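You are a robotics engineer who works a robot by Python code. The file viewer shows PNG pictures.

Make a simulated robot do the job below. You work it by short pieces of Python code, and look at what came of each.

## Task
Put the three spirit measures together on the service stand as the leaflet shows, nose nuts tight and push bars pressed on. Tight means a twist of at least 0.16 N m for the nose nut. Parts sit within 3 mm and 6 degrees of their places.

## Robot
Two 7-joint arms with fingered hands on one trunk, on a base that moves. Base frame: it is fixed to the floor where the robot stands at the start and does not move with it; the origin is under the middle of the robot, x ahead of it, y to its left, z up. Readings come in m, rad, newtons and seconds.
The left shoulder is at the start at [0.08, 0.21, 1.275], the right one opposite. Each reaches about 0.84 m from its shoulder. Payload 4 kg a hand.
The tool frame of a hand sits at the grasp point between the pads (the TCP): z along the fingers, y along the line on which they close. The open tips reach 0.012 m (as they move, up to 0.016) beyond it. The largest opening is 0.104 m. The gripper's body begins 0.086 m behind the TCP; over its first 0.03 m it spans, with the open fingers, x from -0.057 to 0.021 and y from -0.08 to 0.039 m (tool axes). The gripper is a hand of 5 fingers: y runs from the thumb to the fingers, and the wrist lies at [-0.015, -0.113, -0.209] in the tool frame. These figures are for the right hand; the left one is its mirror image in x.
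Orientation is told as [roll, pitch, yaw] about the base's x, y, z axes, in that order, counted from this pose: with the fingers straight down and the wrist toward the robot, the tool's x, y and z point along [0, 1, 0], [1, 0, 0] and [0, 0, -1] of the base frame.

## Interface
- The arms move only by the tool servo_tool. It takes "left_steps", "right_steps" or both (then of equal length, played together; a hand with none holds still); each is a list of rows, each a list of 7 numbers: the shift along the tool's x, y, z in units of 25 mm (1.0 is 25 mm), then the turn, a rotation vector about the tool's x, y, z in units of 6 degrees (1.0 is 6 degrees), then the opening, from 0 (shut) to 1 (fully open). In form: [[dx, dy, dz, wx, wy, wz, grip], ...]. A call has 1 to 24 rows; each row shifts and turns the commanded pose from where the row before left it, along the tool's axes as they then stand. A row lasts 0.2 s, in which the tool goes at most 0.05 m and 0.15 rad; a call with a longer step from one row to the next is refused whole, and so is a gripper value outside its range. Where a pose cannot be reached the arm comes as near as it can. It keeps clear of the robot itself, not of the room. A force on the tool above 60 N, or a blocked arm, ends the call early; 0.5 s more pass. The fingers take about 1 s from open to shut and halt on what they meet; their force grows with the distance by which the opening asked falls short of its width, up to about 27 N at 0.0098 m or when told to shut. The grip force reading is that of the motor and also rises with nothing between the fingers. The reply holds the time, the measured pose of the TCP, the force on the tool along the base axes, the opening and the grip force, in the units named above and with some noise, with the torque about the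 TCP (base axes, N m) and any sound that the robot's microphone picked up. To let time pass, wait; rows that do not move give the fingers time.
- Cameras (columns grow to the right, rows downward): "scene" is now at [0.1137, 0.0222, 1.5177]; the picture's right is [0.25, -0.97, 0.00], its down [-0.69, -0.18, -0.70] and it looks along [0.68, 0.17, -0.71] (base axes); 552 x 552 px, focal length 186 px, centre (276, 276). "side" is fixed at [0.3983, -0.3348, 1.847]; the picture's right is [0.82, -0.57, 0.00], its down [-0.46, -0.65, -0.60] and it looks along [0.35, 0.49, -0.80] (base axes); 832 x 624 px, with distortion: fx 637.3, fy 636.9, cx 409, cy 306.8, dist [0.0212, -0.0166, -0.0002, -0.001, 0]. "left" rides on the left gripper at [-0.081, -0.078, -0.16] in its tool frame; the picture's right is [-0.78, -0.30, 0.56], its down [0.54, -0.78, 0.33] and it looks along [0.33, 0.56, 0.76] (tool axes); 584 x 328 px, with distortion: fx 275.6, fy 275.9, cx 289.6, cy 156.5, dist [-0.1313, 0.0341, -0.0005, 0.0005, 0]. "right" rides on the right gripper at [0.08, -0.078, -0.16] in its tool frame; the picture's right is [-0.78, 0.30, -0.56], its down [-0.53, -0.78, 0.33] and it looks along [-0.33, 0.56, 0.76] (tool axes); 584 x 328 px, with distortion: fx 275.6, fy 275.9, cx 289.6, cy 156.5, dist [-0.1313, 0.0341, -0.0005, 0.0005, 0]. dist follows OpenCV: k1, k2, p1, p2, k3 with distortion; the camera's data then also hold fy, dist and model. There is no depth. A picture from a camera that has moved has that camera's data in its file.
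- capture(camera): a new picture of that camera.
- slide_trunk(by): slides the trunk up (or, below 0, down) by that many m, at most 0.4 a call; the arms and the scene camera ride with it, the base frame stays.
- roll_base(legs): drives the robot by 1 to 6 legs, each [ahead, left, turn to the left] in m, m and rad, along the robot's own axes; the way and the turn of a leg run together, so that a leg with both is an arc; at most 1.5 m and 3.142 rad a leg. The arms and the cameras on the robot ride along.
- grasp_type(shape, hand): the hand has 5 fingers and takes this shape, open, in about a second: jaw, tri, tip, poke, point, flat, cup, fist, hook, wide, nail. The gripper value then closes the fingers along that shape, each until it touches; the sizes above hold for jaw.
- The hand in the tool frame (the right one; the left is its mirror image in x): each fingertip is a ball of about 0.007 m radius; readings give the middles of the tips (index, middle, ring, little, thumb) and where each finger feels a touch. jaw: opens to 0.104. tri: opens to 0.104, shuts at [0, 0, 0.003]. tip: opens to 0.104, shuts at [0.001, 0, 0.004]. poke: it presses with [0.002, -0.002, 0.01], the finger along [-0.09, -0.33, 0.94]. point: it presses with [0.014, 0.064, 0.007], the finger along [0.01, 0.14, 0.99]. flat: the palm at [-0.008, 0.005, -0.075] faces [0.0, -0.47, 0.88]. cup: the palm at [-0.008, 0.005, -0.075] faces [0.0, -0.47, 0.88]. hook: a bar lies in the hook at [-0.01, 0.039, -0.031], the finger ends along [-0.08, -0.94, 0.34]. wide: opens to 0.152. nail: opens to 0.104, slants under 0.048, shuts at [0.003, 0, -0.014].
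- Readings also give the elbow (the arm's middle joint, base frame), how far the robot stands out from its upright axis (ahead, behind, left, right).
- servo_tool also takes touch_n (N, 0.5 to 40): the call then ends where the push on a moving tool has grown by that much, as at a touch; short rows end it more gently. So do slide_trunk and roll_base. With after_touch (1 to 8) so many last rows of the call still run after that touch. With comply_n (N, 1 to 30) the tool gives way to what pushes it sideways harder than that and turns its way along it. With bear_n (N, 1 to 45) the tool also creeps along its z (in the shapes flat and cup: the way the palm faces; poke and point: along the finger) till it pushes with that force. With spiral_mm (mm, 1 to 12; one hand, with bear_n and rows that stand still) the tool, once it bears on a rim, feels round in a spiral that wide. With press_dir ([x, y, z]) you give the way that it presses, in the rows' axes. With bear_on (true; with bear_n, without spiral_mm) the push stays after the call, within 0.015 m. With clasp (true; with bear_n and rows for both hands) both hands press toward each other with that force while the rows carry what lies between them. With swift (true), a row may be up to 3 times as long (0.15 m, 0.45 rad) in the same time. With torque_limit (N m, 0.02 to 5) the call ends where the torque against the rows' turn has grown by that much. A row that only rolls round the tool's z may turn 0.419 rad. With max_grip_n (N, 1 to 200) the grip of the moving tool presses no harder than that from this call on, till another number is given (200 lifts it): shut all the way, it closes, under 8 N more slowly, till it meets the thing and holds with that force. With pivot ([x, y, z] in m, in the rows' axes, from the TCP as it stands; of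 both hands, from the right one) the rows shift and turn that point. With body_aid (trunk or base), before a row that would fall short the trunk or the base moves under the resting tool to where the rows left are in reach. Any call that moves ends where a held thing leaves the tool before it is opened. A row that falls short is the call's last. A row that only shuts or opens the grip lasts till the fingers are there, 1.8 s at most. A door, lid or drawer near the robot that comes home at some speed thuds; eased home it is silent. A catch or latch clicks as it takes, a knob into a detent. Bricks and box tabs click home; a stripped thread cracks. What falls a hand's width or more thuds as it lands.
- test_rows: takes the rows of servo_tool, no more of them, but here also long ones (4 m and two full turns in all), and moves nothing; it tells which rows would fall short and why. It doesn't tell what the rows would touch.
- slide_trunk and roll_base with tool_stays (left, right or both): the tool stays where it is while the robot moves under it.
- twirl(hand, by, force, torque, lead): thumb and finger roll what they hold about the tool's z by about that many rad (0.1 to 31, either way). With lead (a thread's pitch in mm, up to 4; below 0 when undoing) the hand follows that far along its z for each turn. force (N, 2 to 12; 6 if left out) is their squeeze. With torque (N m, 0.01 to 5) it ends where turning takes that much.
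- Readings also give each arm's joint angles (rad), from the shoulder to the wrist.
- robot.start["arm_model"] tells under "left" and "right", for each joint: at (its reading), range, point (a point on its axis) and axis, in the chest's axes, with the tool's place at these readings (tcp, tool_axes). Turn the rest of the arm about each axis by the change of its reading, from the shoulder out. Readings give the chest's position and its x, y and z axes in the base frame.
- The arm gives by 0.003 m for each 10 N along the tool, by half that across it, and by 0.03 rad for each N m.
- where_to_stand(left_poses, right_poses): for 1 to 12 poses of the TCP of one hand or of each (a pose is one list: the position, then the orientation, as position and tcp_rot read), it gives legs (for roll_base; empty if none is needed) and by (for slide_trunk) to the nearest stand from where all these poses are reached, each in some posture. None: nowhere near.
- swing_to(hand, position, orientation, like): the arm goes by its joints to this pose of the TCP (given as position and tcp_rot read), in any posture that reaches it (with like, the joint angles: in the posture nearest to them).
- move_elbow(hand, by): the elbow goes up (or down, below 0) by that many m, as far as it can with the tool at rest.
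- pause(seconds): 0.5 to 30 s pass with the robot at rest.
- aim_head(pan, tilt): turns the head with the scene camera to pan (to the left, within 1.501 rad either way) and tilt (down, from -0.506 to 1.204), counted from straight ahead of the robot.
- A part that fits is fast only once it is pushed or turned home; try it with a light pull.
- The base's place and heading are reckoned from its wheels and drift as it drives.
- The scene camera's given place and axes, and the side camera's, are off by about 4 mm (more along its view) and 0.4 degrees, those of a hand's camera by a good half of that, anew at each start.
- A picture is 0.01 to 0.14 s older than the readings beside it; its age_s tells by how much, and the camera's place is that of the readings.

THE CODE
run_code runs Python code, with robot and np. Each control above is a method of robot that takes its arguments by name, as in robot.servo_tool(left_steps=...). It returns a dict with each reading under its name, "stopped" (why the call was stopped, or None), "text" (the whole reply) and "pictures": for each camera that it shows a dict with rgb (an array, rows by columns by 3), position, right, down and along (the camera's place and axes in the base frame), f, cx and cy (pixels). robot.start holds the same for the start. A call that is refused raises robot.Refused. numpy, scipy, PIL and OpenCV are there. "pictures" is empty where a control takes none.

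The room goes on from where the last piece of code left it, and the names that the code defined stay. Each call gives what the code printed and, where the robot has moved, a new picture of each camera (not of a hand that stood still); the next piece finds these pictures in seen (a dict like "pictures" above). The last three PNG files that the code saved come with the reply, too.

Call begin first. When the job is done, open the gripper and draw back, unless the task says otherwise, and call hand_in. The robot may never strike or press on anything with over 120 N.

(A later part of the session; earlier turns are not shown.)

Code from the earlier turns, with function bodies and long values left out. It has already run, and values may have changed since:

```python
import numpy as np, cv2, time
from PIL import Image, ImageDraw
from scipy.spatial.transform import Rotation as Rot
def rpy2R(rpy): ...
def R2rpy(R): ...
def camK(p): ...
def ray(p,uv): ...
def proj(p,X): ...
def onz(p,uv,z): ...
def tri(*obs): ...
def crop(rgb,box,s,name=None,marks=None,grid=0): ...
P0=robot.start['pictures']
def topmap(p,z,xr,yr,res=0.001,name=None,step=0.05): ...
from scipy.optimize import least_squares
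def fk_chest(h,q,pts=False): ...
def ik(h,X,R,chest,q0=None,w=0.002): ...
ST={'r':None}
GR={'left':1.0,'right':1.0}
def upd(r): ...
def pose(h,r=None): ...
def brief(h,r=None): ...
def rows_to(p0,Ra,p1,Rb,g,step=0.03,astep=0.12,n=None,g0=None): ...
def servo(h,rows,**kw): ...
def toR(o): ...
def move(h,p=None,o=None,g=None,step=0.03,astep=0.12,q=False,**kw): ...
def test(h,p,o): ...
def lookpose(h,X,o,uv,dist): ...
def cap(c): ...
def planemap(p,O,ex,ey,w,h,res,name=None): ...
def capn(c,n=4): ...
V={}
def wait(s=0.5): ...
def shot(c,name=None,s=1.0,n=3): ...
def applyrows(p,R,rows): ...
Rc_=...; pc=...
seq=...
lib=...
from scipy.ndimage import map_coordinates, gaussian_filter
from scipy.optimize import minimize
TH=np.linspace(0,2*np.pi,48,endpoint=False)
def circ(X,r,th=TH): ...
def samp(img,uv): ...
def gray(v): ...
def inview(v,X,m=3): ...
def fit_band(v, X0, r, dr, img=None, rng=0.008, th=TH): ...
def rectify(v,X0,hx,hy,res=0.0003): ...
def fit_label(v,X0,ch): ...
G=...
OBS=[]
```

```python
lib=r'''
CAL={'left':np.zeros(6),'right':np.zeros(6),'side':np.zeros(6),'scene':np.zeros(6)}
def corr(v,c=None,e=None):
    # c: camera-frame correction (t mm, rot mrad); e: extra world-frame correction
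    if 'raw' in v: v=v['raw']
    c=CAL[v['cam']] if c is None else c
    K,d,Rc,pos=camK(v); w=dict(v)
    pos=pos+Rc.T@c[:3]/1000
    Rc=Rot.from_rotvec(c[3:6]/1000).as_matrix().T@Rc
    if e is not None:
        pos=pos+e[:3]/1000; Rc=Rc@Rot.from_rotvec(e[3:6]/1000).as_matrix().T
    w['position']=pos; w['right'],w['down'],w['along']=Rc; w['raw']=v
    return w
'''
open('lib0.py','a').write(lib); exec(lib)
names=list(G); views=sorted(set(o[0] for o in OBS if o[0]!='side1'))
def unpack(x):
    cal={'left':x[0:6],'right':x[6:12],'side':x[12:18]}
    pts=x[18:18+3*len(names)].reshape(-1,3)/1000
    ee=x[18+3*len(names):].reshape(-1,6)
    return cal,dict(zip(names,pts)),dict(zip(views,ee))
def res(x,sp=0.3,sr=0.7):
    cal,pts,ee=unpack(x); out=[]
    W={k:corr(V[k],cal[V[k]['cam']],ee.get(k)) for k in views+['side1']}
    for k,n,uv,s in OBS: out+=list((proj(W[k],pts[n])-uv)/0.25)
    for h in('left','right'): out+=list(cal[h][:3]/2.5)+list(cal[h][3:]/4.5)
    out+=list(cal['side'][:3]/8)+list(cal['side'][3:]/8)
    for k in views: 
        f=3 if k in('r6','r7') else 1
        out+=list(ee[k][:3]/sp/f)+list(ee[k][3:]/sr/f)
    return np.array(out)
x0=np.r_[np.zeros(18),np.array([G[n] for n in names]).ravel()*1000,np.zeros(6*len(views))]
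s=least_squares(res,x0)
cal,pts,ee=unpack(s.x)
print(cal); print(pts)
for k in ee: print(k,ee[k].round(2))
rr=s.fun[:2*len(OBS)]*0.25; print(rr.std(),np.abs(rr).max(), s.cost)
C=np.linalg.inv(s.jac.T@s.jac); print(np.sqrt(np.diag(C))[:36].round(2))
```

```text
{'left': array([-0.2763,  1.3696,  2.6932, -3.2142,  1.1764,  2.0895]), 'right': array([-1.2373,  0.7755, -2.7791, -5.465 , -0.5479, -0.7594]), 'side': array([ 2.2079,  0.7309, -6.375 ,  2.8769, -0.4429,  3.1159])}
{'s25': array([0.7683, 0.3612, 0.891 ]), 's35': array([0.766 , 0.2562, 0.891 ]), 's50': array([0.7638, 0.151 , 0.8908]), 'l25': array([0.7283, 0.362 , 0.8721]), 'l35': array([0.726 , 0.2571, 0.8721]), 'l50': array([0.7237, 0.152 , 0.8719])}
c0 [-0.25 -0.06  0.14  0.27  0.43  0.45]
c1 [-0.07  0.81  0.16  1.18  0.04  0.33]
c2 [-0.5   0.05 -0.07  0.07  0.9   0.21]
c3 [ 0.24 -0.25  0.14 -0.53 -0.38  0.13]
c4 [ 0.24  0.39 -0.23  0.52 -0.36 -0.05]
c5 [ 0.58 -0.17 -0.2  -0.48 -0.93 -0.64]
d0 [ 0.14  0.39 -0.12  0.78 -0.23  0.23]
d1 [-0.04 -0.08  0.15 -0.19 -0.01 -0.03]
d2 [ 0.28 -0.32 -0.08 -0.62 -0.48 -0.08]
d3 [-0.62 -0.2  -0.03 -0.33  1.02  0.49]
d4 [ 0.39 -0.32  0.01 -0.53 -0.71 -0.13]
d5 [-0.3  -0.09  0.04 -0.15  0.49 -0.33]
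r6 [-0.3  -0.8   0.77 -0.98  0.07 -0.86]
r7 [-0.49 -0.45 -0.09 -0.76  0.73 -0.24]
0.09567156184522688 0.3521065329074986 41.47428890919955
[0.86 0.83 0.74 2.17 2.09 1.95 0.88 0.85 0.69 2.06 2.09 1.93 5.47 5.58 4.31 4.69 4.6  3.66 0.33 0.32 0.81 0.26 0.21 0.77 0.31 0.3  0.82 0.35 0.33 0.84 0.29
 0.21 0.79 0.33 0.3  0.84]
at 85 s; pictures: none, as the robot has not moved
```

```python
CAL.update(cal); SOCK={k:pts['s'+k].copy() for k in('25','35','50')}
def C(k): return corr(V[k])
def px(x,y,s=3.5,x0=0,y0=0): return (x/s-0.5+x0,y/s-0.5+y0)
def T(name,**o):
    sc={'r5':(4,0,60),'r11':(3.5,0,60)}
    X,e=tri(*[(C(k),px(*uv,*sc.get(k,(3.5,0,0)))) for k,uv in o.items()]); print(name,X,e); return X
PT={}
PT['cA']=T('cA',r2=(511,364),r3=(779,359),r5=(232,364))
PT['cB']=T('cB',r2=(368,412),r3=(623,380))
PT['cC']=T('cC',r2=(376,494),r3=(626,483))
PT['R1']=T('R1',r2=(538,517),r3=(767,535),r5=(195,591))
PT['R2']=T('R2',r2=(568,721),r3=(780,781),r5=(205,897))
PT['R3']=T('R3',r2=(359,647),r3=(568,655))
PT['gt']=T('gt',r2=(642,171),r3=(1037,205),r5=(586,136))
PT['rt']=T('rt',r2=(736,353),r5=(699,323))
PT['bt']=T('bt',r2=(876,467),r5=(978,366))
PT['gb']=T('gb',r2=(636,337),r3=(913,355),r5=(429,393))
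PT['rb']=T('rb',r2=(717,472),r3=(982,533),r5=(548,560))
PT['bb']=T('bb',r2=(813,624),r5=(706,764))
T('gthr',r2=(640,245),r3=(982,275),r5=(523,241));T('rthr',r2=(728,418),r5=(625,437));T('bthr',r2=(852,535),r5=(891,499))
T('tray corner',r2=(979,670),r5=(903,931))
T('tray corner',r2=(409,997),r3=(574,1084))
T('tray corner',r2=(173,443),r3=(364,351))
T('post',r6=(487,266),r7=(486,17));T('post',r6=(539,326),r7=(512,70));T('post',r6=(723,538),r7=(614,272));T('post',r6=(776,597),r7=(646,335));T('post',r6=(953,795),r7=(772,573),r8=(241,227));T('post',r6=(1001,847),r7=(812,647),r8=(295,291))
PT['nr']=T('nut r',r8=(576,956),r9=(153,627),r11=(535,306))
PT['ng']=T('nut g',r8=(898,715),r9=(573,405),r10=(557,742),r11=(847,167))
PT['nb']=T('nut b',r9=(605,982),r11=(867,645))
PT['br']=T('bar r',r9=(374,845),r11=(691,509))
PT['bg']=T('bar g',r8=(1020,1072),r9=(725,790),r11=(956,502))
PT['bb_']=T('bar b',r8=(831,886),r9=(486,579),r10=(444,933),r11=(777,303))
PT['g50']=T('g50',r8=(692,590),r9=(251,205),r10=(229,494))
PT['g35']=T('g35',r9=(716,533),r10=(733,850),r11=(968,277))
PT['g25']=T('g25',r9=(859,632),r11=(1067,381))
T('peg',r8=(617,683),r9=(248,371),r10=(181,715),r11=(587,114))
```

```text
cA [0.8075 0.6772 0.9006] [0.2, 0.4, 0.4]
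cB [0.7504 0.6759 0.9023] [0.2, 0.2]
cC [0.7404 0.6403 0.9029] [0.2, 0.2]
R1 [0.793  0.6233 0.8703] [0.3, 0.6, 0.6]
R2 [0.7652 0.539  0.8709] [0.4, 0.7, 0.9]
R3 [0.7126 0.5976 0.8793] [0.1, 0.1]
gt [0.8589 0.6699 0.9964] [0.5, 0.7, 0.2]
rt [0.8578 0.5959 0.9812] [0.1, 0.1]
bt [0.8566 0.5214 1.0199] [0.4, 0.4]
gb [0.8581 0.6679 0.9067] [1.0, 1.1, 0.5]
rb [0.8575 0.5947 0.9047] [0.1, 0.6, 0.5]
bb [0.8581 0.5208 0.9022] [0.5, 0.5]
gthr [0.8584 0.668  0.961 ] [0.3, 0.4, 0.2]
rthr [0.857  0.5941 0.9454] [0.7, 0.7]
bthr [0.8548 0.5185 0.9844] [0.8, 0.8]
tray corner [0.9253 0.4755 0.8659] [0.7, 0.7]
tray corner [0.6765 0.4792 0.8665] [0.5, 0.5]
tray corner [0.6812 0.7182 0.8661] [0.0, 0.0]
post [0.8123 0.3728 0.9216] [0.5, 0.5]
post [0.8123 0.35   0.9208] [0.4, 0.4]
post [0.8111 0.2686 0.9197] [0.4, 0.4]
post [0.8106 0.2452 0.9199] [0.3, 0.3]
post [0.8088 0.1635 0.9198] [0.8, 0.7, 0.1]
post [0.8084 0.1401 0.9195] [0.7, 0.7, 0.2]
nut r [ 0.7457 -0.0476  0.8917] [0.5, 0.5, 1.0]
nut g [ 0.8713 -0.0731  0.8915] [0.2, 1.0, 0.5, 0.9]
nut b [ 0.7467 -0.1939  0.8922] [0.6, 0.6]
bar r [ 0.7391 -0.1242  0.8879] [0.7, 0.7]
bar g [ 0.8105 -0.1894  0.8867] [0.6, 1.0, 1.0]
bar b [ 0.813  -0.0944  0.8853] [0.3, 1.0, 0.5, 1.0]
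g50 [0.8262 0.0055 0.9399] [0.4, 0.7, 0.4]
g35 [ 0.8617 -0.1338  0.9133] [0.8, 1.2, 0.4]
g25 [ 0.876  -0.1904  0.8995] [1.0, 1.0]
peg [0.8149 0.0006 0.8726] [0.6, 0.7, 0.8, 1.6]
at 85 s; pictures: none, as the robot has not moved
```

```python
lib=r'''
def m_circle(v,X,r,part='all',n=40,ax=None):
    c=np.array(v['position']); a0=np.arctan2(c[1]-X[1],c[0]-X[0])
    th={'all':np.linspace(0,2*np.pi,n,endpoint=False),'front':a0+np.linspace(-1.35,1.35,n//2),'back':a0+np.pi+np.linspace(-1.35,1.35,n//2)}[part]
    P=circ(X,r,th); Tn=np.stack([-np.sin(th),np.cos(th),0*th],1)
    return P,Tn
def m_sides(v,X0,X1,r,n=10,r1=None):
    X0=np.array(X0,float);X1=np.array(X1,float);c=np.array(v['position']);a=(X1-X0)/np.linalg.norm(X1-X0)
    w=c-X0; w-=a*(w@a); D=np.linalg.norm(w); w/=D; s=np.cross(a,w)
    ca=r/D; sa=np.sqrt(max(1e-6,1-ca*ca)); t=np.linspace(0.1,0.9,n)[:,None]
    rr=r if r1 is None else r+(r1-r)*t
    P=np.vstack([X0+t*(X1-X0)+rr*(ca*w+sg*sa*s) for sg in(1,-1)])
    return P,np.tile(a,(2*n,1))
def cat(*ms): return np.vstack([m[0] for m in ms]),np.vstack([m[1] for m in ms])
def edgefit(views,model,x0,free=None,rngs=(3,2,1.2,1.0),thr=4,show=None,zoom=7,prior=None,imgf=None):
    x=np.array(x0,float); free=np.arange(len(x)) if free is None else np.array(free)
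    imgs=[np.stack([gaussian_filter(v['rgb'][...,i].astype(float),0.5) for i in range(3)],0) if imgf is None else imgf(v) for v in views]
    for rg in rngs:
        data=[]
        for v,im in zip(views,imgs):
            P,Tn=model(x,v); uv=proj(v,P); t=proj(v,P+Tn*1e-4)-uv; t/=np.linalg.norm(t,axis=1)[:,None]+1e-12
            nn=np.stack([-t[:,1],t[:,0]],1); ss=np.arange(-rg-0.5,rg+0.51,0.25)
            Q=(uv[:,None]+ss[None,:,None]*nn[:,None]).reshape(-1,2)
            pr=np.stack([map_coordinates(ch,[Q[:,1],Q[:,0]],order=3,mode='nearest',prefilter=False) for ch in im],-1).reshape(len(uv),len(ss),-1)
            g=np.linalg.norm(pr[:,4:]-pr[:,:-4],axis=-1); s2=ss[2:-2]
            j=np.argmax(g*np.exp(-0.5*(s2/(1.5*rg))**2),1); gm=g[np.arange(len(j)),j]
            h,w=im.shape[1:]
            ok=(gm>thr)&(j>0)&(j<len(s2)-1)&(uv[:,0]>2)&(uv[:,1]>2)&(uv[:,0]<w-3)&(uv[:,1]<h-3)
            jj=np.clip(j,1,len(s2)-2);ii=np.arange(len(j))
            a,b,c=g[ii,jj-1],g[ii,jj],g[ii,jj+1]; off=np.clip(0.5*(a-c)/np.minimum(a-2*b+c,-1e-9),-1,1)
            data.append((uv+nn*(s2[jj]+off*0.25)[:,None],nn,ok*np.sqrt(np.minimum(gm,30)/30)))
        def f(y):
            xx=x.copy();xx[free]=y/1000;out=[]
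            for v,(e,nn,w) in zip(views,data): out.append(((proj(v,model(xx,v)[0])-e)*nn).sum(1)*w)
            if prior is not None: out.append(prior(xx))
            out.append((y-x[free]*1000)*0.02)
            return np.concatenate(out)
        s=least_squares(f,x[free]*1000,loss='soft_l1',f_scale=0.3,diff_step=None,x_scale=1.0); x[free]=s.x/1000
    rms=np.sqrt(np.mean(s.fun**2))
    if show is not None:
        for v in views:
            uv=proj(v,model(x,v)[0]); c=(uv.min(0)+uv.max(0))/2; hw=max((uv.max(0)-uv.min(0)).max()/2+6,16)
            hw=int(hw); c=np.round(c)
            show.append(crop(v,(c[0]-hw,c[1]-hw,c[0]+hw,c[1]+hw),300/(2*hw)+1e-6,marks=uv))
    return x,round(float(rms),2)
def sheet(ims,name,cols=5):
    w=max(i.size[0] for i in ims);h=max(i.size[1] for i in ims);rows=-(-len(ims)//cols)
    S=Image.new('RGB',(w*min(cols,len(ims)),h*rows))
    for k,i in enumerate(ims): S.paste(i,((k%cols)*w,(k//cols)*h))
    S.save(name)
def M_tube(x,v):  # x,y,ztop,zbot,r,rin
    t=np.array([x[0],x[1],x[2]]);b=np.array([x[0],x[1],x[3]])
    return cat(m_circle(v,t,x[4]),m_circle(v,t,x[5],n=24),m_sides(v,b,t,x[4]),m_circle(v,b,x[4],'front'))
def M_cyl(x,v):
    t=np.array([x[0],x[1],x[2]]);b=np.array([x[0],x[1],x[3]])
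    return cat(m_circle(v,t,x[4]),m_sides(v,b,t,x[4]),m_circle(v,b,x[4],'front'))
def M_ring(x,v): # x,y,ztop,zbot,r,rin : outline only
    t=np.array([x[0],x[1],x[2]]);b=np.array([x[0],x[1],x[3]])
    return cat(m_circle(v,t,x[4],'back'),m_circle(v,b,x[4],'front'),m_circle(v,t,x[5],'front'),m_circle(v,b,x[5],'back'))
'''
open('lib0.py','a').write(lib); exec(lib)
sh=[]
for n,ks in (('cA',['r2','r3','r4','r5']),('cB',['r2','r3','r4']),('cC',['r2','r3','r4'])):
    X=PT[n]; x,e=edgefit([C(k) for k in ks],M_tube,[X[0],X[1],0.901,0.866,0.0108,0.0055],show=sh); print(n,x,e); PT[n+'f']=x
for n,ks in (('R1',['r2','r3','r4','r5']),('R2',['r2','r3','r4','r5']),('R3',['r2','r3','r4'])):
    X=PT[n]; x,e=edgefit([C(k) for k in ks],M_ring,[X[0],X[1],X[2],X[2]-0.003,0.018,0.0125],show=sh); print(n,x,e); PT[n+'f']=x
sheet(sh,'a.png')
sh=[]
for n,ks in (('g',['r2','r3','r4','r5']),('r',['r2','r3','r4','r5']),('b',['r2','r4','r5'])):
    X=PT[n+'b']; x,e=edgefit([C(k) for k in ks],M_tube,[X[0],X[1],0.912,0.891,0.0235,0.019],show=sh); print(n,x,e); PT[n+'f']=x
for n,ks in (('35',['r6','r7','c0','c1']),):
    X=SOCK[n]; x,e=edgefit([C(k) for k in ks],M_tube,[X[0],X[1],0.891,0.872,0.0168,0.0125],show=sh); print(n,x,e)
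sheet(sh,'b.png')
```

```text
cA [0.8073 0.6766 0.9011 0.8684 0.0103 0.0051] 0.28
cB [0.7502 0.6761 0.9019 0.8701 0.0104 0.0053] 0.28
cC [0.7405 0.6402 0.9022 0.8699 0.0104 0.0053] 0.25
R1 [0.7932 0.6227 0.8716 0.8686 0.0179 0.0117] 0.14
R2 [0.7656 0.5386 0.8718 0.8689 0.0179 0.0118] 0.18
R3 [0.7127 0.5974 0.8805 0.8761 0.0178 0.0118] 0.28
g [0.8594 0.6698 0.9119 0.8928 0.0226 0.0227] 0.28
r [0.8575 0.5946 0.9125 0.8933 0.0226 0.0228] 0.31
b [0.8564 0.5201 0.9121 0.893  0.0227 0.0228] 0.26
35 [0.7669 0.2574 0.8896 0.8688 0.0168 0.0121] 0.37
at 85 s; pictures: a.png, b.png
```

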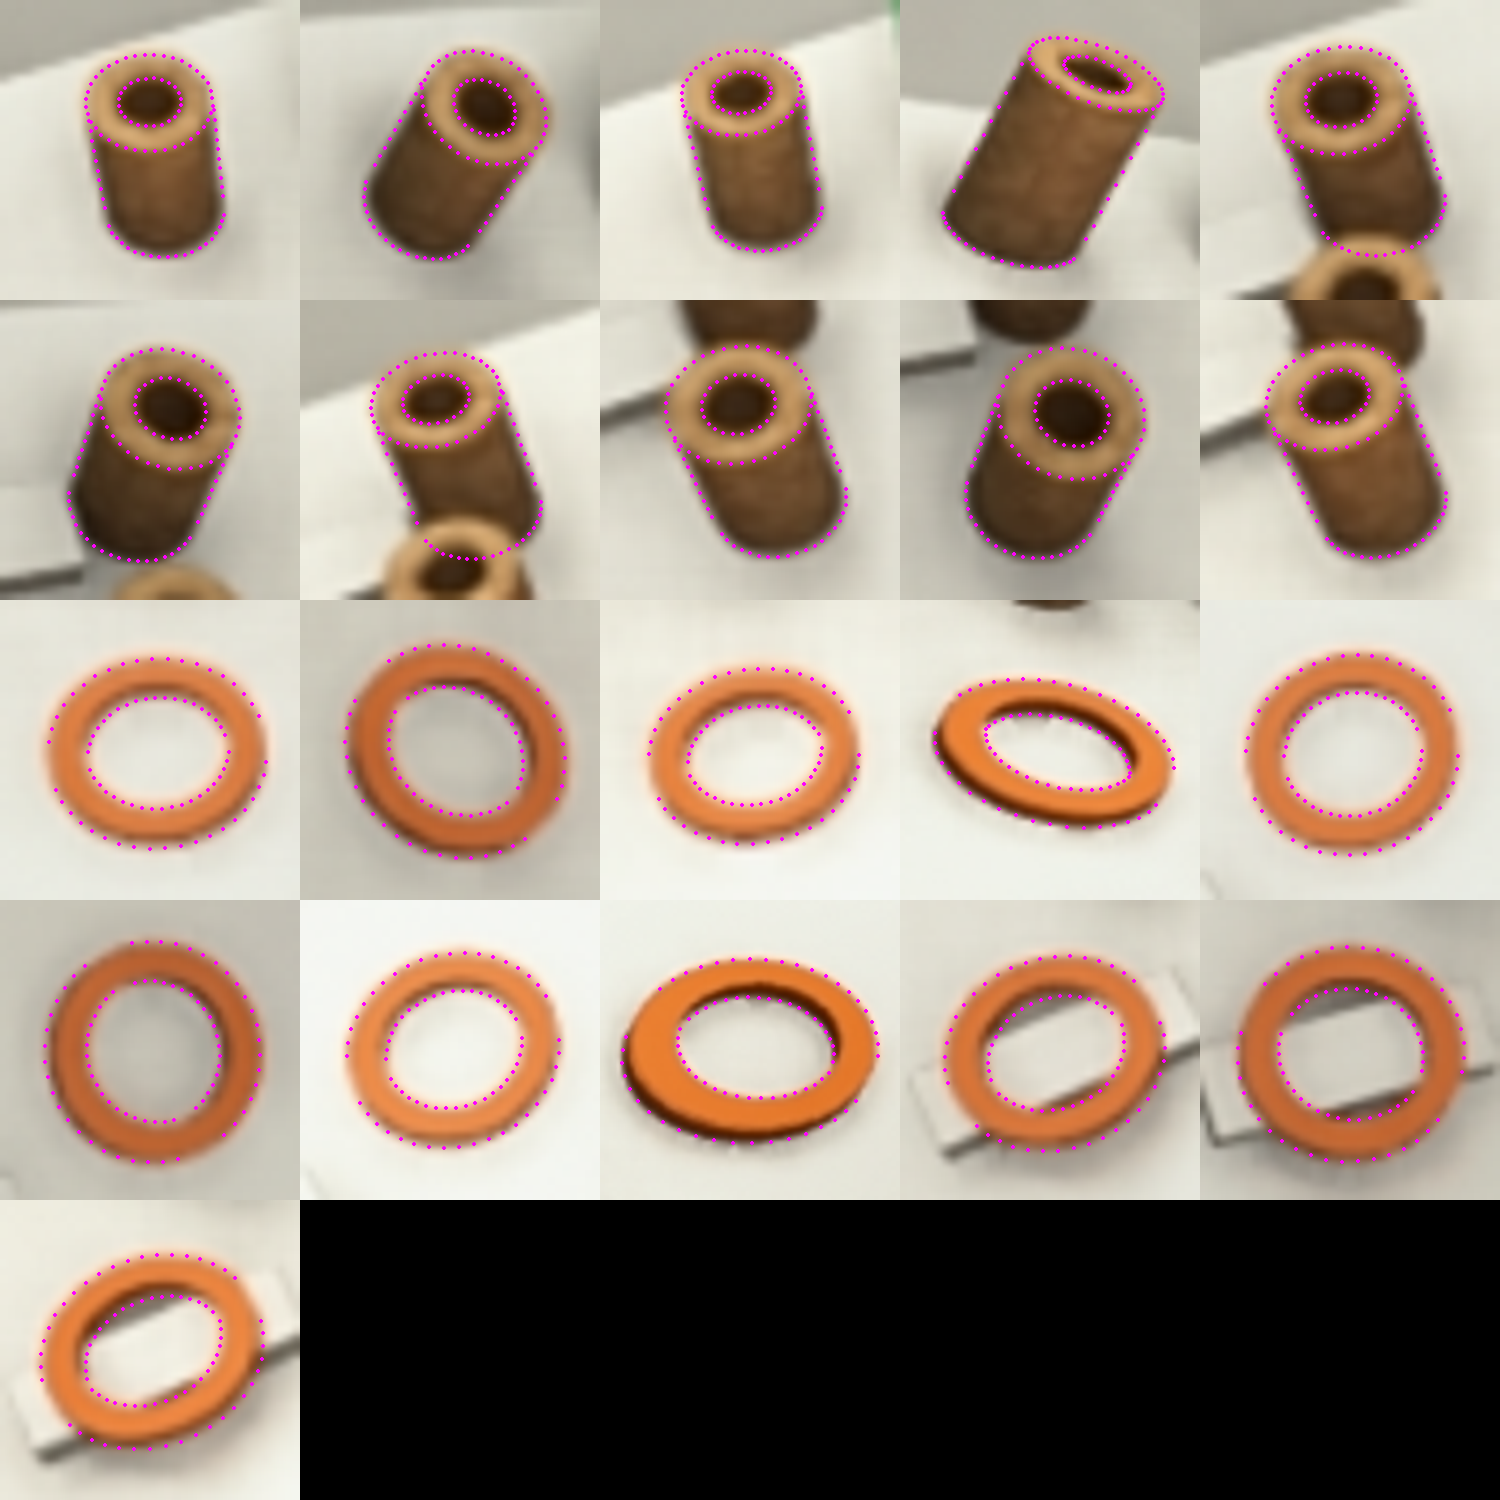

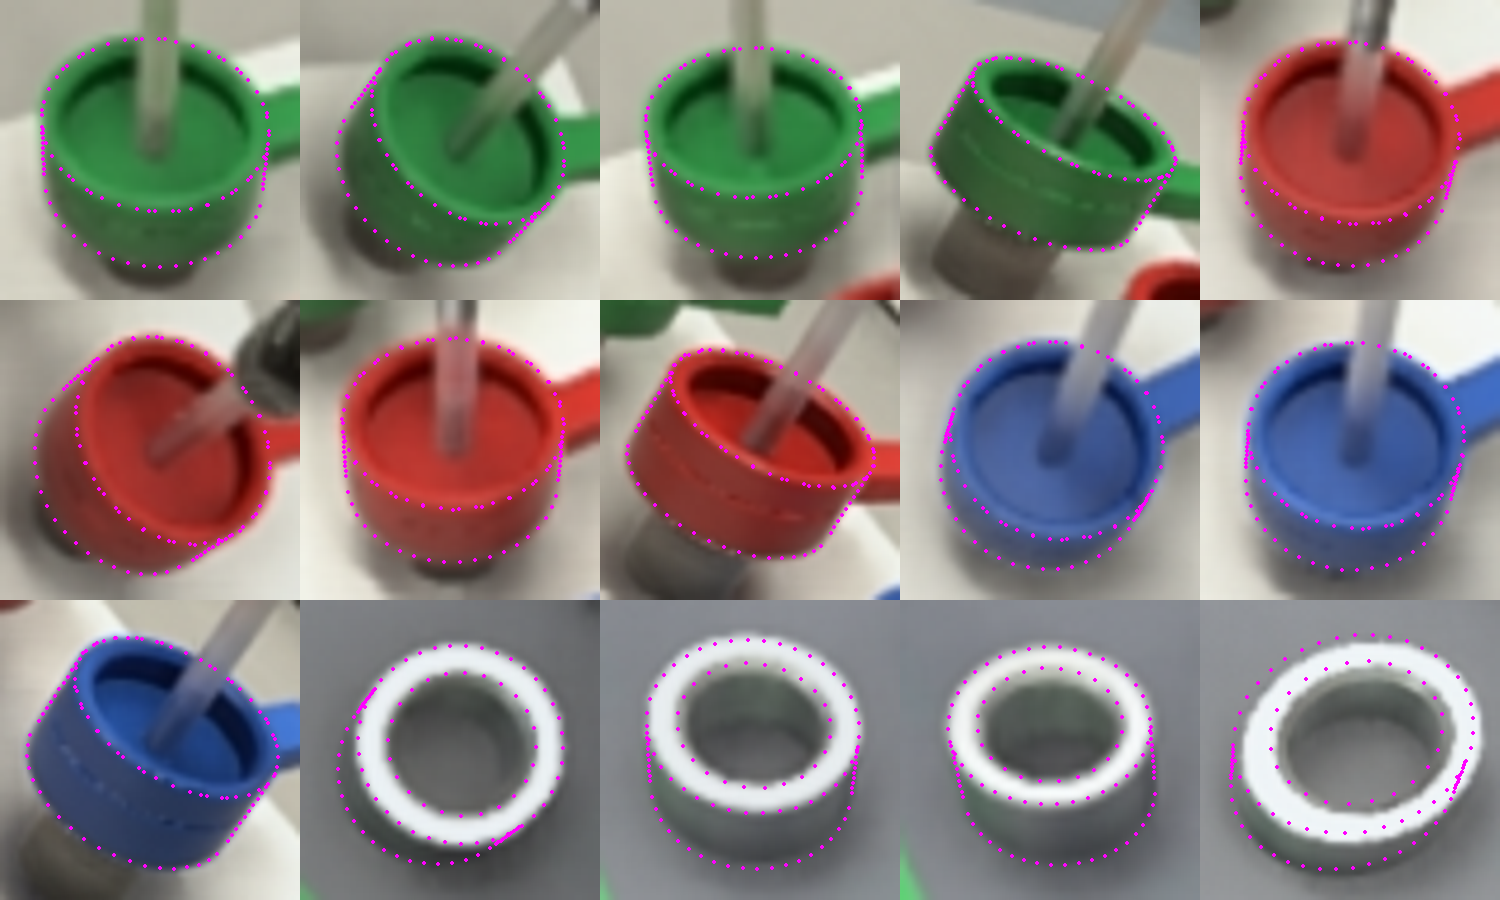

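```python
move('left',[0.76,0.40,1.06],[0,0,-0.3])
FT={}
ims=[]
for shp in ('tri','tip','nail','jaw'):
    upd(robot.grasp_type(shape=shp,hand='left')); GR['left']=1.0
    print(shp)
    for g in (1.0,0.7,0.5,0.4,0.3,0.2,0.1):
        r=servo('left',[[0,0,0,0,0,0,g]]); r=wait(0.5)
        FT[shp,g]=np.array(r['left_fingertips'])
        print(' ',g,r['left_grip_width'],r['left_gripper_force'],(FT[shp,g]*1000).round(1).tolist())
        if g==0.3: ims.append(crop(cap('left'),(130,60,430,328),1.6)); ims.append(crop(cap('scene'),(170,200,290,307),4))
sheet(ims,'a.png',cols=4)
```

```text
left t 87.2 p [0.7606, 0.4016, 1.0589] rot [0.001, -0.004, -0.292] F [-0.5, -0.3, -0.1] T [-0.02, -0.01, 0.02] w 0.1035 gf 0.0 stop None
    left joints allow a turn about the tool's z of: [3.142, -2.618]
tri
  1.0 0.1019 0.1 [[-7.7, 58.0, 3.2], [8.4, 59.0, 4.1], [25.5, -7.1, -55.0], [35.9, -8.8, -62.1], [-0.3, -60.3, 2.1]]
  0.7 0.0724 0.1 [[-9.4, 43.2, 4.4], [9.0, 43.5, 3.6], [25.5, -7.1, -55.0], [37.4, -8.7, -62.4], [0.2, -43.9, 3.4]]
  0.5 0.0505 0.0 [[-9.0, 32.9, 4.2], [8.9, 33.7, 3.9], [25.5, -7.1, -55.0], [35.9, -8.2, -62.0], [0.9, -34.1, 2.6]]
  0.4 0.042 0.1 [[-8.2, 28.0, 3.9], [8.7, 28.0, 3.6], [25.5, -7.1, -55.0], [37.7, -8.6, -62.8], [0.0, -28.6, 3.0]]
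  0.3 0.0307 0.0 [[-7.4, 21.8, 3.2], [9.1, 21.8, 4.0], [25.4, -7.2, -54.9], [35.9, -7.7, -63.0], [-0.4, -24.4, 3.9]]
  0.2 0.0193 0.0 [[-7.4, 16.8, 3.8], [9.2, 17.2, 4.2], [25.1, -7.0, -54.4], [36.2, -8.5, -61.5], [0.0, -18.0, 2.9]]
  0.1 0.01 0.1 [[-8.6, 12.3, 4.2], [9.3, 11.1, 3.7], [24.8, -7.5, -56.2], [36.3, -8.3, -62.4], [-0.8, -13.4, 3.0]]
tip
  1.0 0.097 0.1 [[-0.3, 56.8, 2.9], [9.2, -3.8, -46.8], [24.8, -7.5, -56.2], [36.3, -8.3, -62.4], [-0.4, -59.1, 2.6]]
  0.7 0.0702 0.1 [[-0.2, 43.6, 4.0], [9.2, -3.8, -46.8], [24.9, -6.6, -55.1], [36.3, -8.3, -62.4], [0.4, -43.3, 3.2]]
  0.5 0.0509 0.1 [[0.6, 33.7, 4.8], [9.2, -3.8, -46.8], [24.9, -6.6, -55.1], [36.3, -8.3, -62.4], [-0.4, -34.5, 3.1]]
  0.4 0.0383 0.1 [[-0.6, 27.8, 3.8], [9.2, -3.8, -46.8], [24.8, -7.4, -55.5], [36.8, -8.1, -63.0], [0.1, -29.1, 2.6]]
  0.3 0.0319 0.0 [[-0.3, 21.6, 4.2], [9.2, -3.8, -46.8], [25.3, -6.7, -55.1], [36.4, -7.9, -62.2], [-0.5, -24.2, 2.9]]
  0.2 0.0178 0.1 [[-1.2, 17.4, 4.6], [9.2, -3.8, -46.8], [25.3, -6.7, -55.1], [37.0, -8.3, -60.5], [0.2, -17.8, 2.9]]
  0.1 0.008 0.0 [[-0.8, 12.0, 4.1], [9.2, -3.8, -46.8], [25.3, -6.7, -55.1], [36.6, -9.1, -61.7], [-0.3, -12.5, 2.3]]
nail
  1.0 0.1042 0.1 [[0.0, 57.6, 1.9], [9.2, -3.8, -46.8], [25.3, -6.7, -55.1], [36.6, -9.1, -61.7], [0.0, -59.5, 2.3]]
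  0.7 0.072 0.0 [[-0.2, 44.5, 4.4], [9.2, -3.8, -46.8], [25.3, -6.7, -55.1], [37.3, -7.4, -62.4], [-0.7, -44.2, 3.4]]
  0.5 0.0526 0.0 [[0.4, 32.7, -10.3], [9.2, -3.8, -46.8], [25.3, -6.7, -55.1], [35.9, -8.6, -61.8], [-0.2, -34.5, -12.1]]
  0.4 0.0413 0.0 [[-0.9, 27.5, -15.0], [9.8, -4.0, -47.1], [25.3, -6.7, -55.1], [35.9, -8.6, -61.8], [-0.2, -29.4, -15.1]]
  0.3 0.0313 0.0 [[-2.0, 22.4, -13.7], [8.8, -3.8, -47.1], [25.7, -7.6, -56.0], [36.8, -7.8, -60.1], [-2.2, -23.6, -15.2]]
  0.2 0.0203 0.1 [[-3.1, 17.2, -13.6], [8.8, -3.8, -47.1], [24.4, -7.4, -55.6], [35.1, -8.0, -62.1], [-1.9, -18.0, -14.7]]
  0.1 0.0101 0.0 [[-3.1, 11.5, -14.1], [8.8, -3.8, -47.1], [24.4, -7.4, -55.6], [37.8, -8.1, -61.8], [-2.7, -13.0, -14.3]]
jaw
  1.0 0.0971 0.1 [[-5.5, 57.5, 2.7], [11.4, 58.8, 3.8], [28.3, 59.1, 0.2], [42.4, 56.8, -19.0], [-0.5, -59.2, 1.7]]
  0.7 0.0744 0.0 [[-6.3, 42.8, 3.7], [10.8, 42.4, 4.5], [27.7, 44.8, 0.6], [41.7, 45.2, -12.7], [0.1, -43.7, 3.1]]
  0.5 0.052 0.1 [[-5.8, 32.9, 4.2], [11.7, 33.9, 4.0], [26.7, 33.4, -0.3], [41.6, 34.5, -11.7], [-0.8, -33.9, 2.6]]
  0.4 0.0422 0.1 [[-6.2, 28.5, 3.8], [11.3, 28.2, 3.8], [28.1, 28.3, 0.2], [41.5, 30.2, -12.3], [0.3, -29.1, 3.0]]
  0.3 0.0333 0.0 [[-6.2, 22.7, 4.4], [11.1, 23.2, 3.5], [27.1, 23.9, 0.1], [42.6, 25.8, -12.8], [0.1, -23.7, 2.2]]
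  0.2 0.0215 0.1 [[-5.7, 18.1, 4.0], [10.5, 17.1, 3.6], [26.2, 18.0, -0.2], [43.1, 19.8, -11.7], [-1.3, -18.6, 3.6]]
  0.1 0.0105 0.1 [[-6.7, 12.5, 4.6], [11.0, 12.3, 4.3], [26.3, 13.0, -0.7], [43.0, 14.6, -11.4], [-0.8, -13.0, 3.6]]
at 134 s; pictures: scene, left, side, a.png
```

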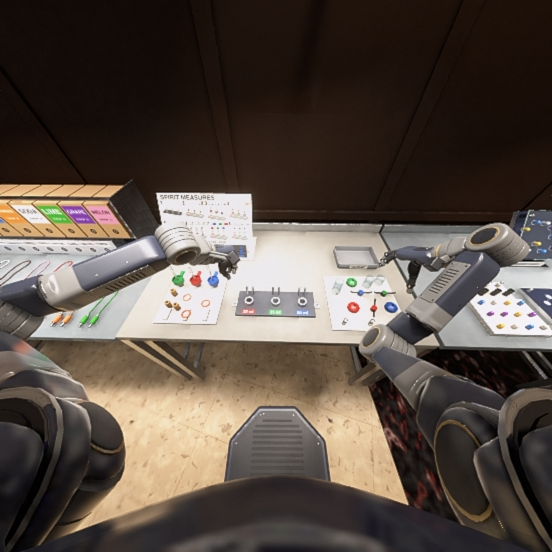

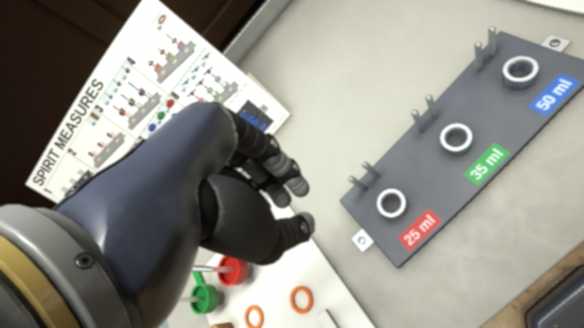

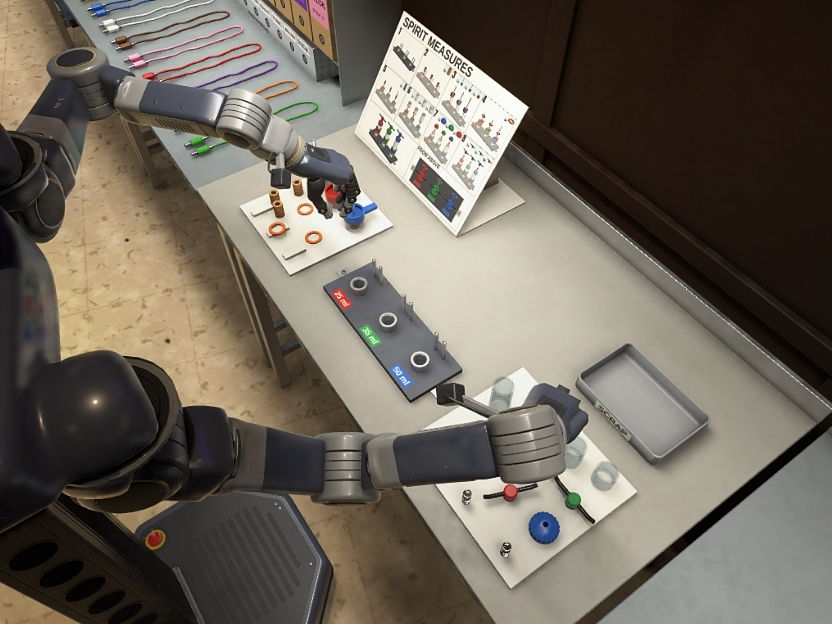

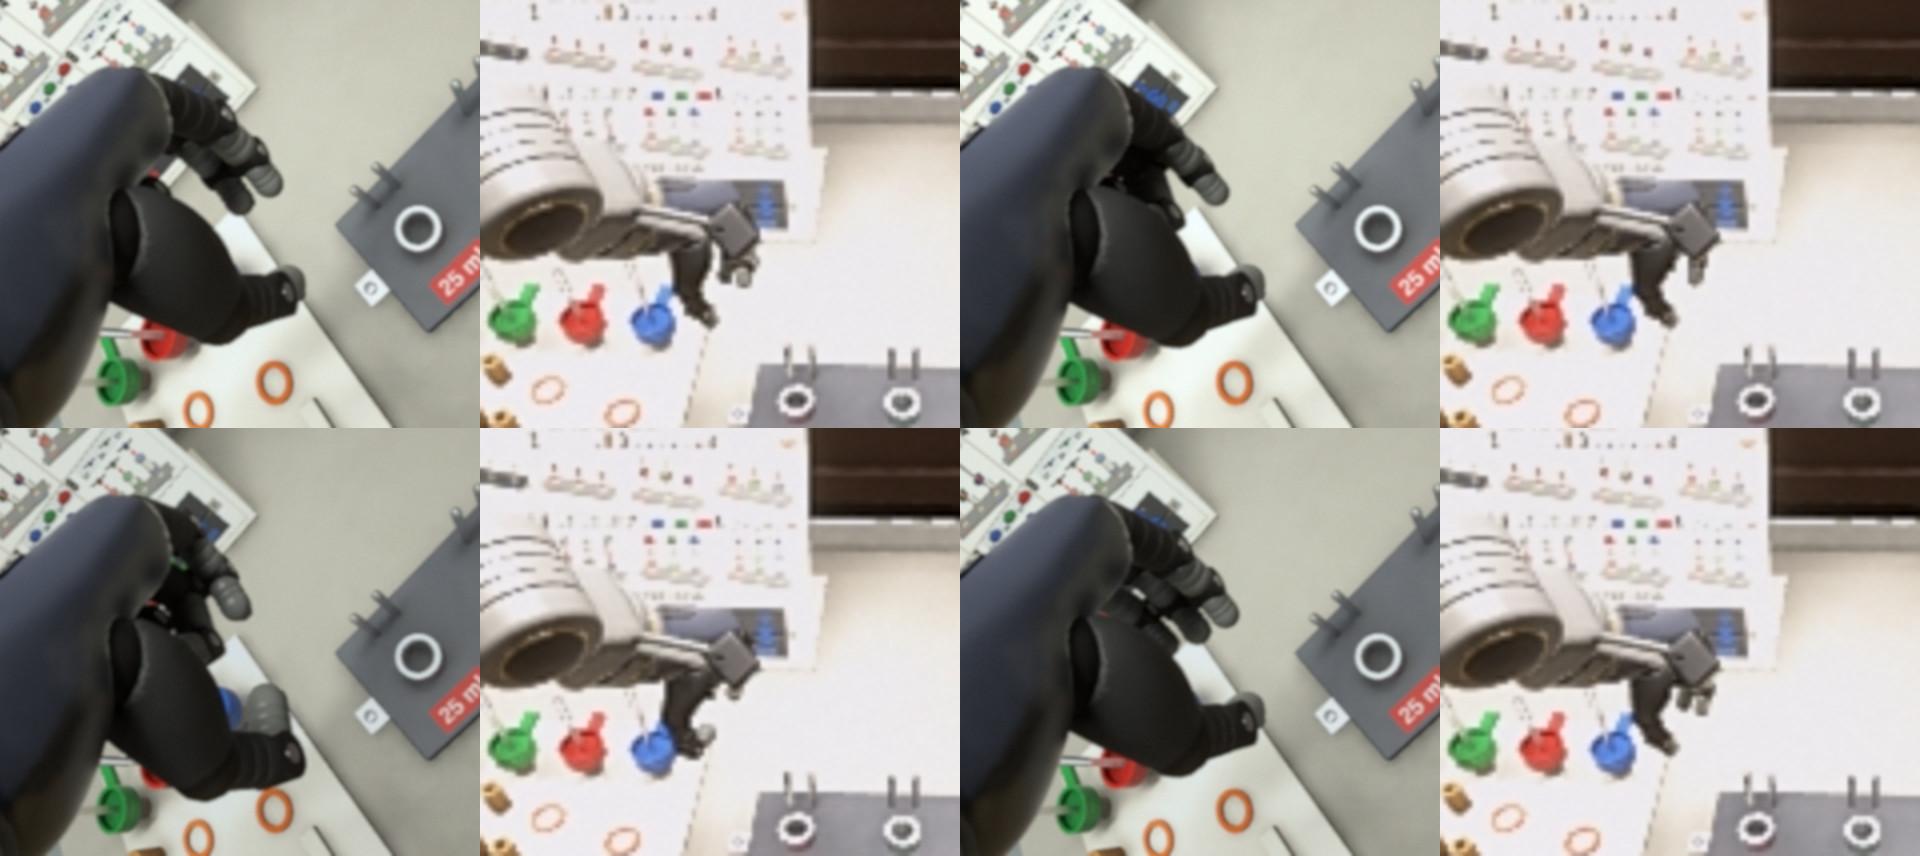

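```python
lib=r'''
def perr(h,p,R):
    pm,Rm=pose(h); return (np.array(p)-pm),Rot.from_matrix(R@Rm.T).as_rotvec()
def fine(h,p,o,tol=0.0004,atol=0.004,n=4,q=False,s=0.6):
    R=toR(o); wait(s)
    for i in range(n):
        e,a=perr(h,p,R)
        if np.linalg.norm(e)<tol and np.linalg.norm(a)<atol: break
        r=move(h,p,R,q=True); wait(s)
        if r['stopped']: print('STOP',r['stopped']); break
    e,a=perr(h,p,R)
    if not q: print('fine',h,i,'err mm',(e*1000).round(2),'mrad',(a*1000).round(1),'F',ST['r'][h+'_ft_force'])
def goto(h,p,o,g=None,**kw):
    r=move(h,p,o,g,q=True,**kw)
    if r['stopped']: brief(h); raise RuntimeError('stopped '+str(r['stopped']))
    fine(h,p,o)
def shift(h,d,g=None,step=0.01,q=False,n=None,**kw):
    p0,Ra=pose(h); g=GR[h] if g is None else g
    r=servo(h,rows_to(p0,Ra,p0+np.array(d,float),Ra,g,step,n=n),**kw)
    if not q: brief(h)
    return r
def grip(h,g,q=False,**kw):
    r=servo(h,[[0,0,0,0,0,0,g]],**kw)
    if not q: brief(h); print('   tips',(np.array(r[h+'_fingertips'])*1000).round(1).tolist())
    return r
def shape(h,s):
    r=upd(robot.grasp_type(shape=s,hand=h)); GR[h]=1.0; return r
def tipsw(h):
    p,R=pose(h); return p+np.array(ST['r'][h+'_fingertips'])@R.T
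'''
open('lib0.py','a').write(lib); exec(lib)
shape('left','tri'); grip('left',0.15,q=True)
move('left',[0.745,0.309,0.96],[0,0,0],q=True)
goto('left',[0.745,0.309,0.895],[0,0,0],step=0.015)
r=shift('left',[0,0,-0.02],step=0.001,touch_n=2.0)
print(r['text'])
wait(0.8); brief('left'); print(tipsw('left'))
```

```text
fine left 3 err mm [ 0.2 -0.7 -1.7] mrad [ 5. -3. -2.] F [0.9, 1.0, -0.4]
left t 149.4 p [0.7439, 0.3105, 0.8843] rot [-0.005, 0.003, 0.002] F [-0.5, -1.5, 1.2] T [-0.06, 0.05, 0.01] w 0.0143 gf 0.0 stop stopped in row 14 (left hand): the force on the tool changed by as much as was asked; the commanded pose now lies on the row's line, as far along as the tool got
    left joints allow a turn about the tool's z of: [0.873, -2.269] | stopped in row 14 (left hand): the force on the tool changed by as much as was asked; the commanded pose now lies on the row's line, as far along as the tool got | left_touch: [-, -, -, -, [-0.0026, -0.0187, 0.0133]]
time: 149.4
left_position: [0.7439, 0.3105, 0.8843]
left_tcp_rot: [-0.005, 0.003, 0.002]
left_ft_force: [-0.5, -1.5, 1.2]
left_wrist_torque: [-0.06, 0.05, 0.01]
left_grip_width: 0.0143
left_gripper_force: 0.0
left_shape: tri
left_fingertips: [[-0.0083, 0.0153, 0.0037], [0.0089, 0.0161, 0.0031], [0.0255, -0.0068, -0.0549], [0.0366, -0.008, -0.062], [-0.0004, -0.0153, 0.0031]]
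left_touch: [-, -, -, -, [-0.0026, -0.0187, 0.0133]]
left_joint angles: [0.522, 1.124, -1.854, 1.651, 0.435, -1.197, 1.445]
left_elbow: [0.5514, 0.6108, 1.153]
right_position: [0.7496, -0.1229, 1.0571]
right_tcp_rot: [0.005, 0.0, 0.403]
right_ft_force: [0.5, 0.1, -0.5]
right_wrist_torque: [-0.01, -0.01, -0.01]
right_grip_width: 0.1037
right_gripper_force: 0.1
right_shape: jaw
right_fingertips: [[0.0055, 0.0583, 0.0031], [-0.0108, 0.0594, 0.0035], [-0.0282, 0.0588, -0.0002], [-0.0427, 0.0576, -0.0197], [-0.0002, -0.0595, 0.0016]]
right_joint angles: [0.298, 0.794, 0.428, 1.602, 0.281, -1.997, -0.895]
right_elbow: [0.5207, -0.0113, 1.0508]
left joints allow a turn about the tool's z of: [0.873, -2.269]
trunk travel left (down, up): [-0.65, 0.19]
robot x, y, heading: [0.2462, 0.246, 0.005]
stands out: [0.582, 0.27, 0.423, 0.486]
chest position: [0.2492, 0.2468, 1.2751]
chest axes: [[1.0, 0.0031, -0.003], [-0.0031, 1.0, 0.0005], [0.003, -0.0005, 1.0]]
head pan, tilt: [0.002, 0.85]
stopped in row 14 (left hand): the force on the tool changed by as much as was asked; the commanded pose now lies on the row's line, as far along as the tool got
left t 150.2 p [0.7435, 0.3108, 0.8842] rot [-0.005, 0.003, 0.002] F [-0.1, -0.5, 0.7] T [-0.02, -0.03, -0.04] w 0.0154 gf 0.0 stop None
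    left_mean force: [0.03, -0.2, 0.82] | left_touch: [[-0.0048, 0.0171, 0.0115], -, -, -, -]
[[0.7588 0.3025 0.8805]
 [0.7596 0.3197 0.881 ]
 [0.7368 0.3366 0.939 ]
 [0.7356 0.3477 0.946 ]
 [0.7282 0.3104 0.8811]]
at 150 s; pictures: scene, left, side
```

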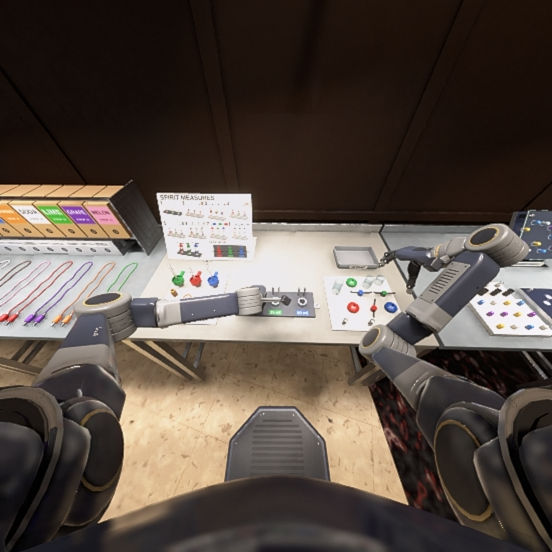

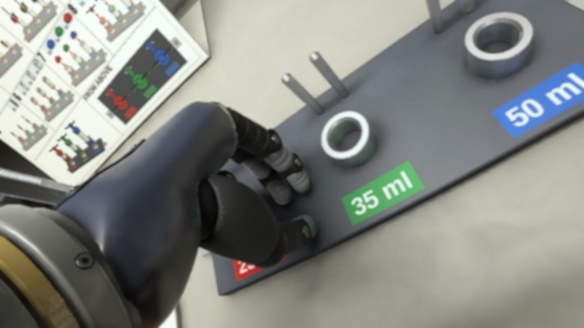

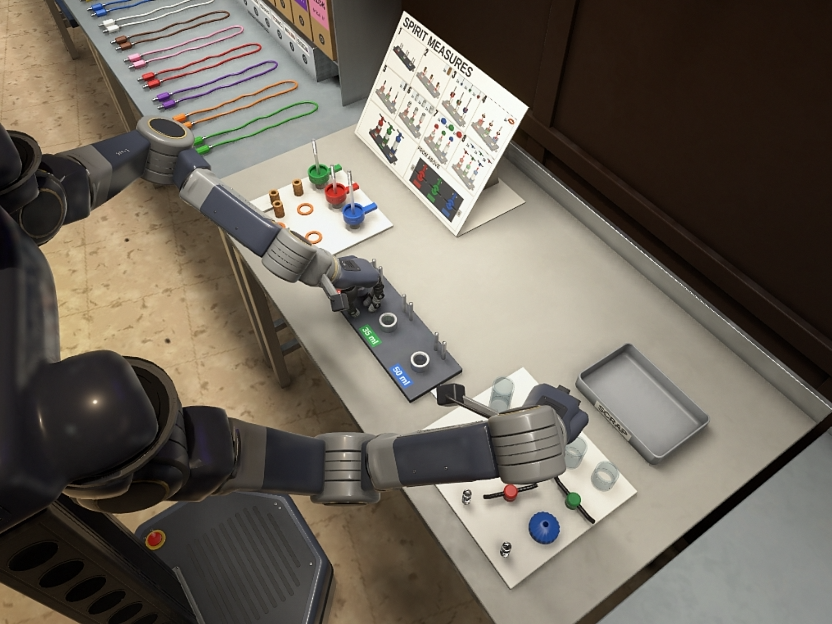

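```python
shift('left',[0,0,0.06],q=True); wait(1)
p0,Ra=pose('left'); cum=np.zeros(3)
for d in [(1,0,0),(1,0,0),(1,0,0),(-1,0,0),(-1,0,0),(-1,0,0),(0,1,0),(0,1,0),(0,1,0),(0,-1,0),(0,-1,0),(0,-1,0),(0,0,-1),(0,0,-1),(0,0,-1),(0,0,1),(0,0,1),(0,0,1),(0,0,0),(0,0,0)]:
    shift('left',np.array(d)/1000,q=True); a=pose('left')[0]; wait(0.8); cum+=d
    p,R=pose('left'); print(cum,((a-p0)*1000).round(1),((p-p0)*1000).round(1),(Rot.from_matrix(R@Ra.T).as_rotvec()*1000).round(0),ST['r']['left_joint angles'],ST['r']['chest position'])
```

```text
[1. 0. 0.] [-0.2  1.7  0.8] [-0.1  1.8  0.9] [0. 0. 0.] [0.527, 1.227, -1.747, 1.752, 0.564, -1.307, 1.395] [0.249, 0.2469, 1.2753]
[2. 0. 0.] [ 2.1 -0.3  2. ] [ 2.1 -0.3  2.1] [0. 0. 0.] [0.525, 1.229, -1.744, 1.749, 0.565, -1.306, 1.393] [0.249, 0.2469, 1.2753]
[3. 0. 0.] [ 2.  -0.4  2.1] [ 2.1 -0.3  2.1] [0. 0. 0.] [0.525, 1.229, -1.744, 1.749, 0.565, -1.306, 1.393] [0.249, 0.2469, 1.2753]
[2. 0. 0.] [ 2.1 -0.4  2.1] [ 2.  -0.3  2.1] [0. 0. 0.] [0.525, 1.229, -1.744, 1.749, 0.565, -1.306, 1.393] [0.249, 0.2469, 1.2753]
[1. 0. 0.] [1.6 0.4 1.6] [1.6 0.3 1.6] [0. 0. 0.] [0.524, 1.227, -1.744, 1.752, 0.565, -1.309, 1.395] [0.249, 0.2469, 1.2753]
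[0. 0. 0.] [0.2 0.4 0.5] [0.2 0.4 0.5] [0. 0. 0.] [0.527, 1.225, -1.745, 1.756, 0.562, -1.309, 1.395] [0.249, 0.2469, 1.2753]
[0. 1. 0.] [0.4 2.1 1.5] [0.3 2.1 1.5] [0. 0. 0.] [0.531, 1.227, -1.745, 1.758, 0.564, -1.309, 1.393] [0.249, 0.2469, 1.2753]
[0. 2. 0.] [0.  3.3 1.8] [0.  3.2 1.7] [0. 0. 0.] [0.536, 1.227, -1.747, 1.759, 0.564, -1.307, 1.391] [0.249, 0.2469, 1.2753]
[0. 3. 0.] [0.9 3.7 1.4] [0.9 3.7 1.5] [0. 0. 0.] [0.538, 1.229, -1.745, 1.759, 0.564, -1.307, 1.389] [0.249, 0.2469, 1.2753]
[0. 2. 0.] [-1.   4.   1.7] [-0.8  3.7  2.1] [0. 0. 0.] [0.536, 1.227, -1.745, 1.761, 0.562, -1.309, 1.391] [0.249, 0.2469, 1.2753]
[0. 1. 0.] [-1.4  3.   1.2] [-1.3  2.7  1.7] [0. 0. 0.] [0.534, 1.225, -1.745, 1.759, 0.562, -1.311, 1.391] [0.249, 0.2469, 1.2753]
[0. 0. 0.] [-0.6  0.7  1.7] [-0.5  0.8  1.7] [0. 0. 0.] [0.529, 1.225, -1.742, 1.758, 0.564, -1.312, 1.393] [0.249, 0.2469, 1.2753]
[ 0.  0. -1.] [0.2 0.  0.1] [0.3 0.1 0.2] [0. 0. 0.] [0.527, 1.222, -1.745, 1.754, 0.559, -1.311, 1.393] [0.249, 0.2469, 1.2753]
[ 0.  0. -2.] [-0.1  1.5 -2.3] [-0.1  1.4 -2.4] [0. 0. 0.] [0.527, 1.22, -1.747, 1.752, 0.557, -1.309, 1.395] [0.249, 0.2469, 1.2753]
[ 0.  0. -3.] [ 1.3  1.4 -1.7] [ 1.4  1.5 -1.6] [0. 0. 0.] [0.529, 1.218, -1.749, 1.751, 0.553, -1.306, 1.393] [0.249, 0.2469, 1.2753]
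[ 0.  0. -2.] [ 0.2  0.7 -0.6] [ 0.2  0.6 -0.7] [0. 0. 0.] [0.527, 1.218, -1.745, 1.754, 0.557, -1.311, 1.393] [0.249, 0.2469, 1.2753]
[ 0.  0. -1.] [ 0.2  0.3 -0.4] [-1.   0.4 -0.2] [0. 0. 0.] [0.529, 1.22, -1.744, 1.756, 0.559, -1.312, 1.393] [0.249, 0.2469, 1.2753]
[0. 0. 0.] [0.  1.1 0.8] [0. 1. 1.] [0. 0. 0.] [0.529, 1.222, -1.742, 1.756, 0.56, -1.314, 1.391] [0.249, 0.2469, 1.2753]
[0. 0. 0.] [0. 1. 1.] [-0.1  1.   0.9] [0. 0. 0.] [0.529, 1.222, -1.742, 1.756, 0.56, -1.314, 1.391] [0.249, 0.2469, 1.2753]
[0. 0. 0.] [-0.1  0.9  0.9] [-0.1  1.   0.9] [0. 0. 0.] [0.529, 1.222, -1.742, 1.756, 0.56, -1.314, 1.391] [0.249, 0.2469, 1.2753]
at 179 s; pictures: scene, left, side
```

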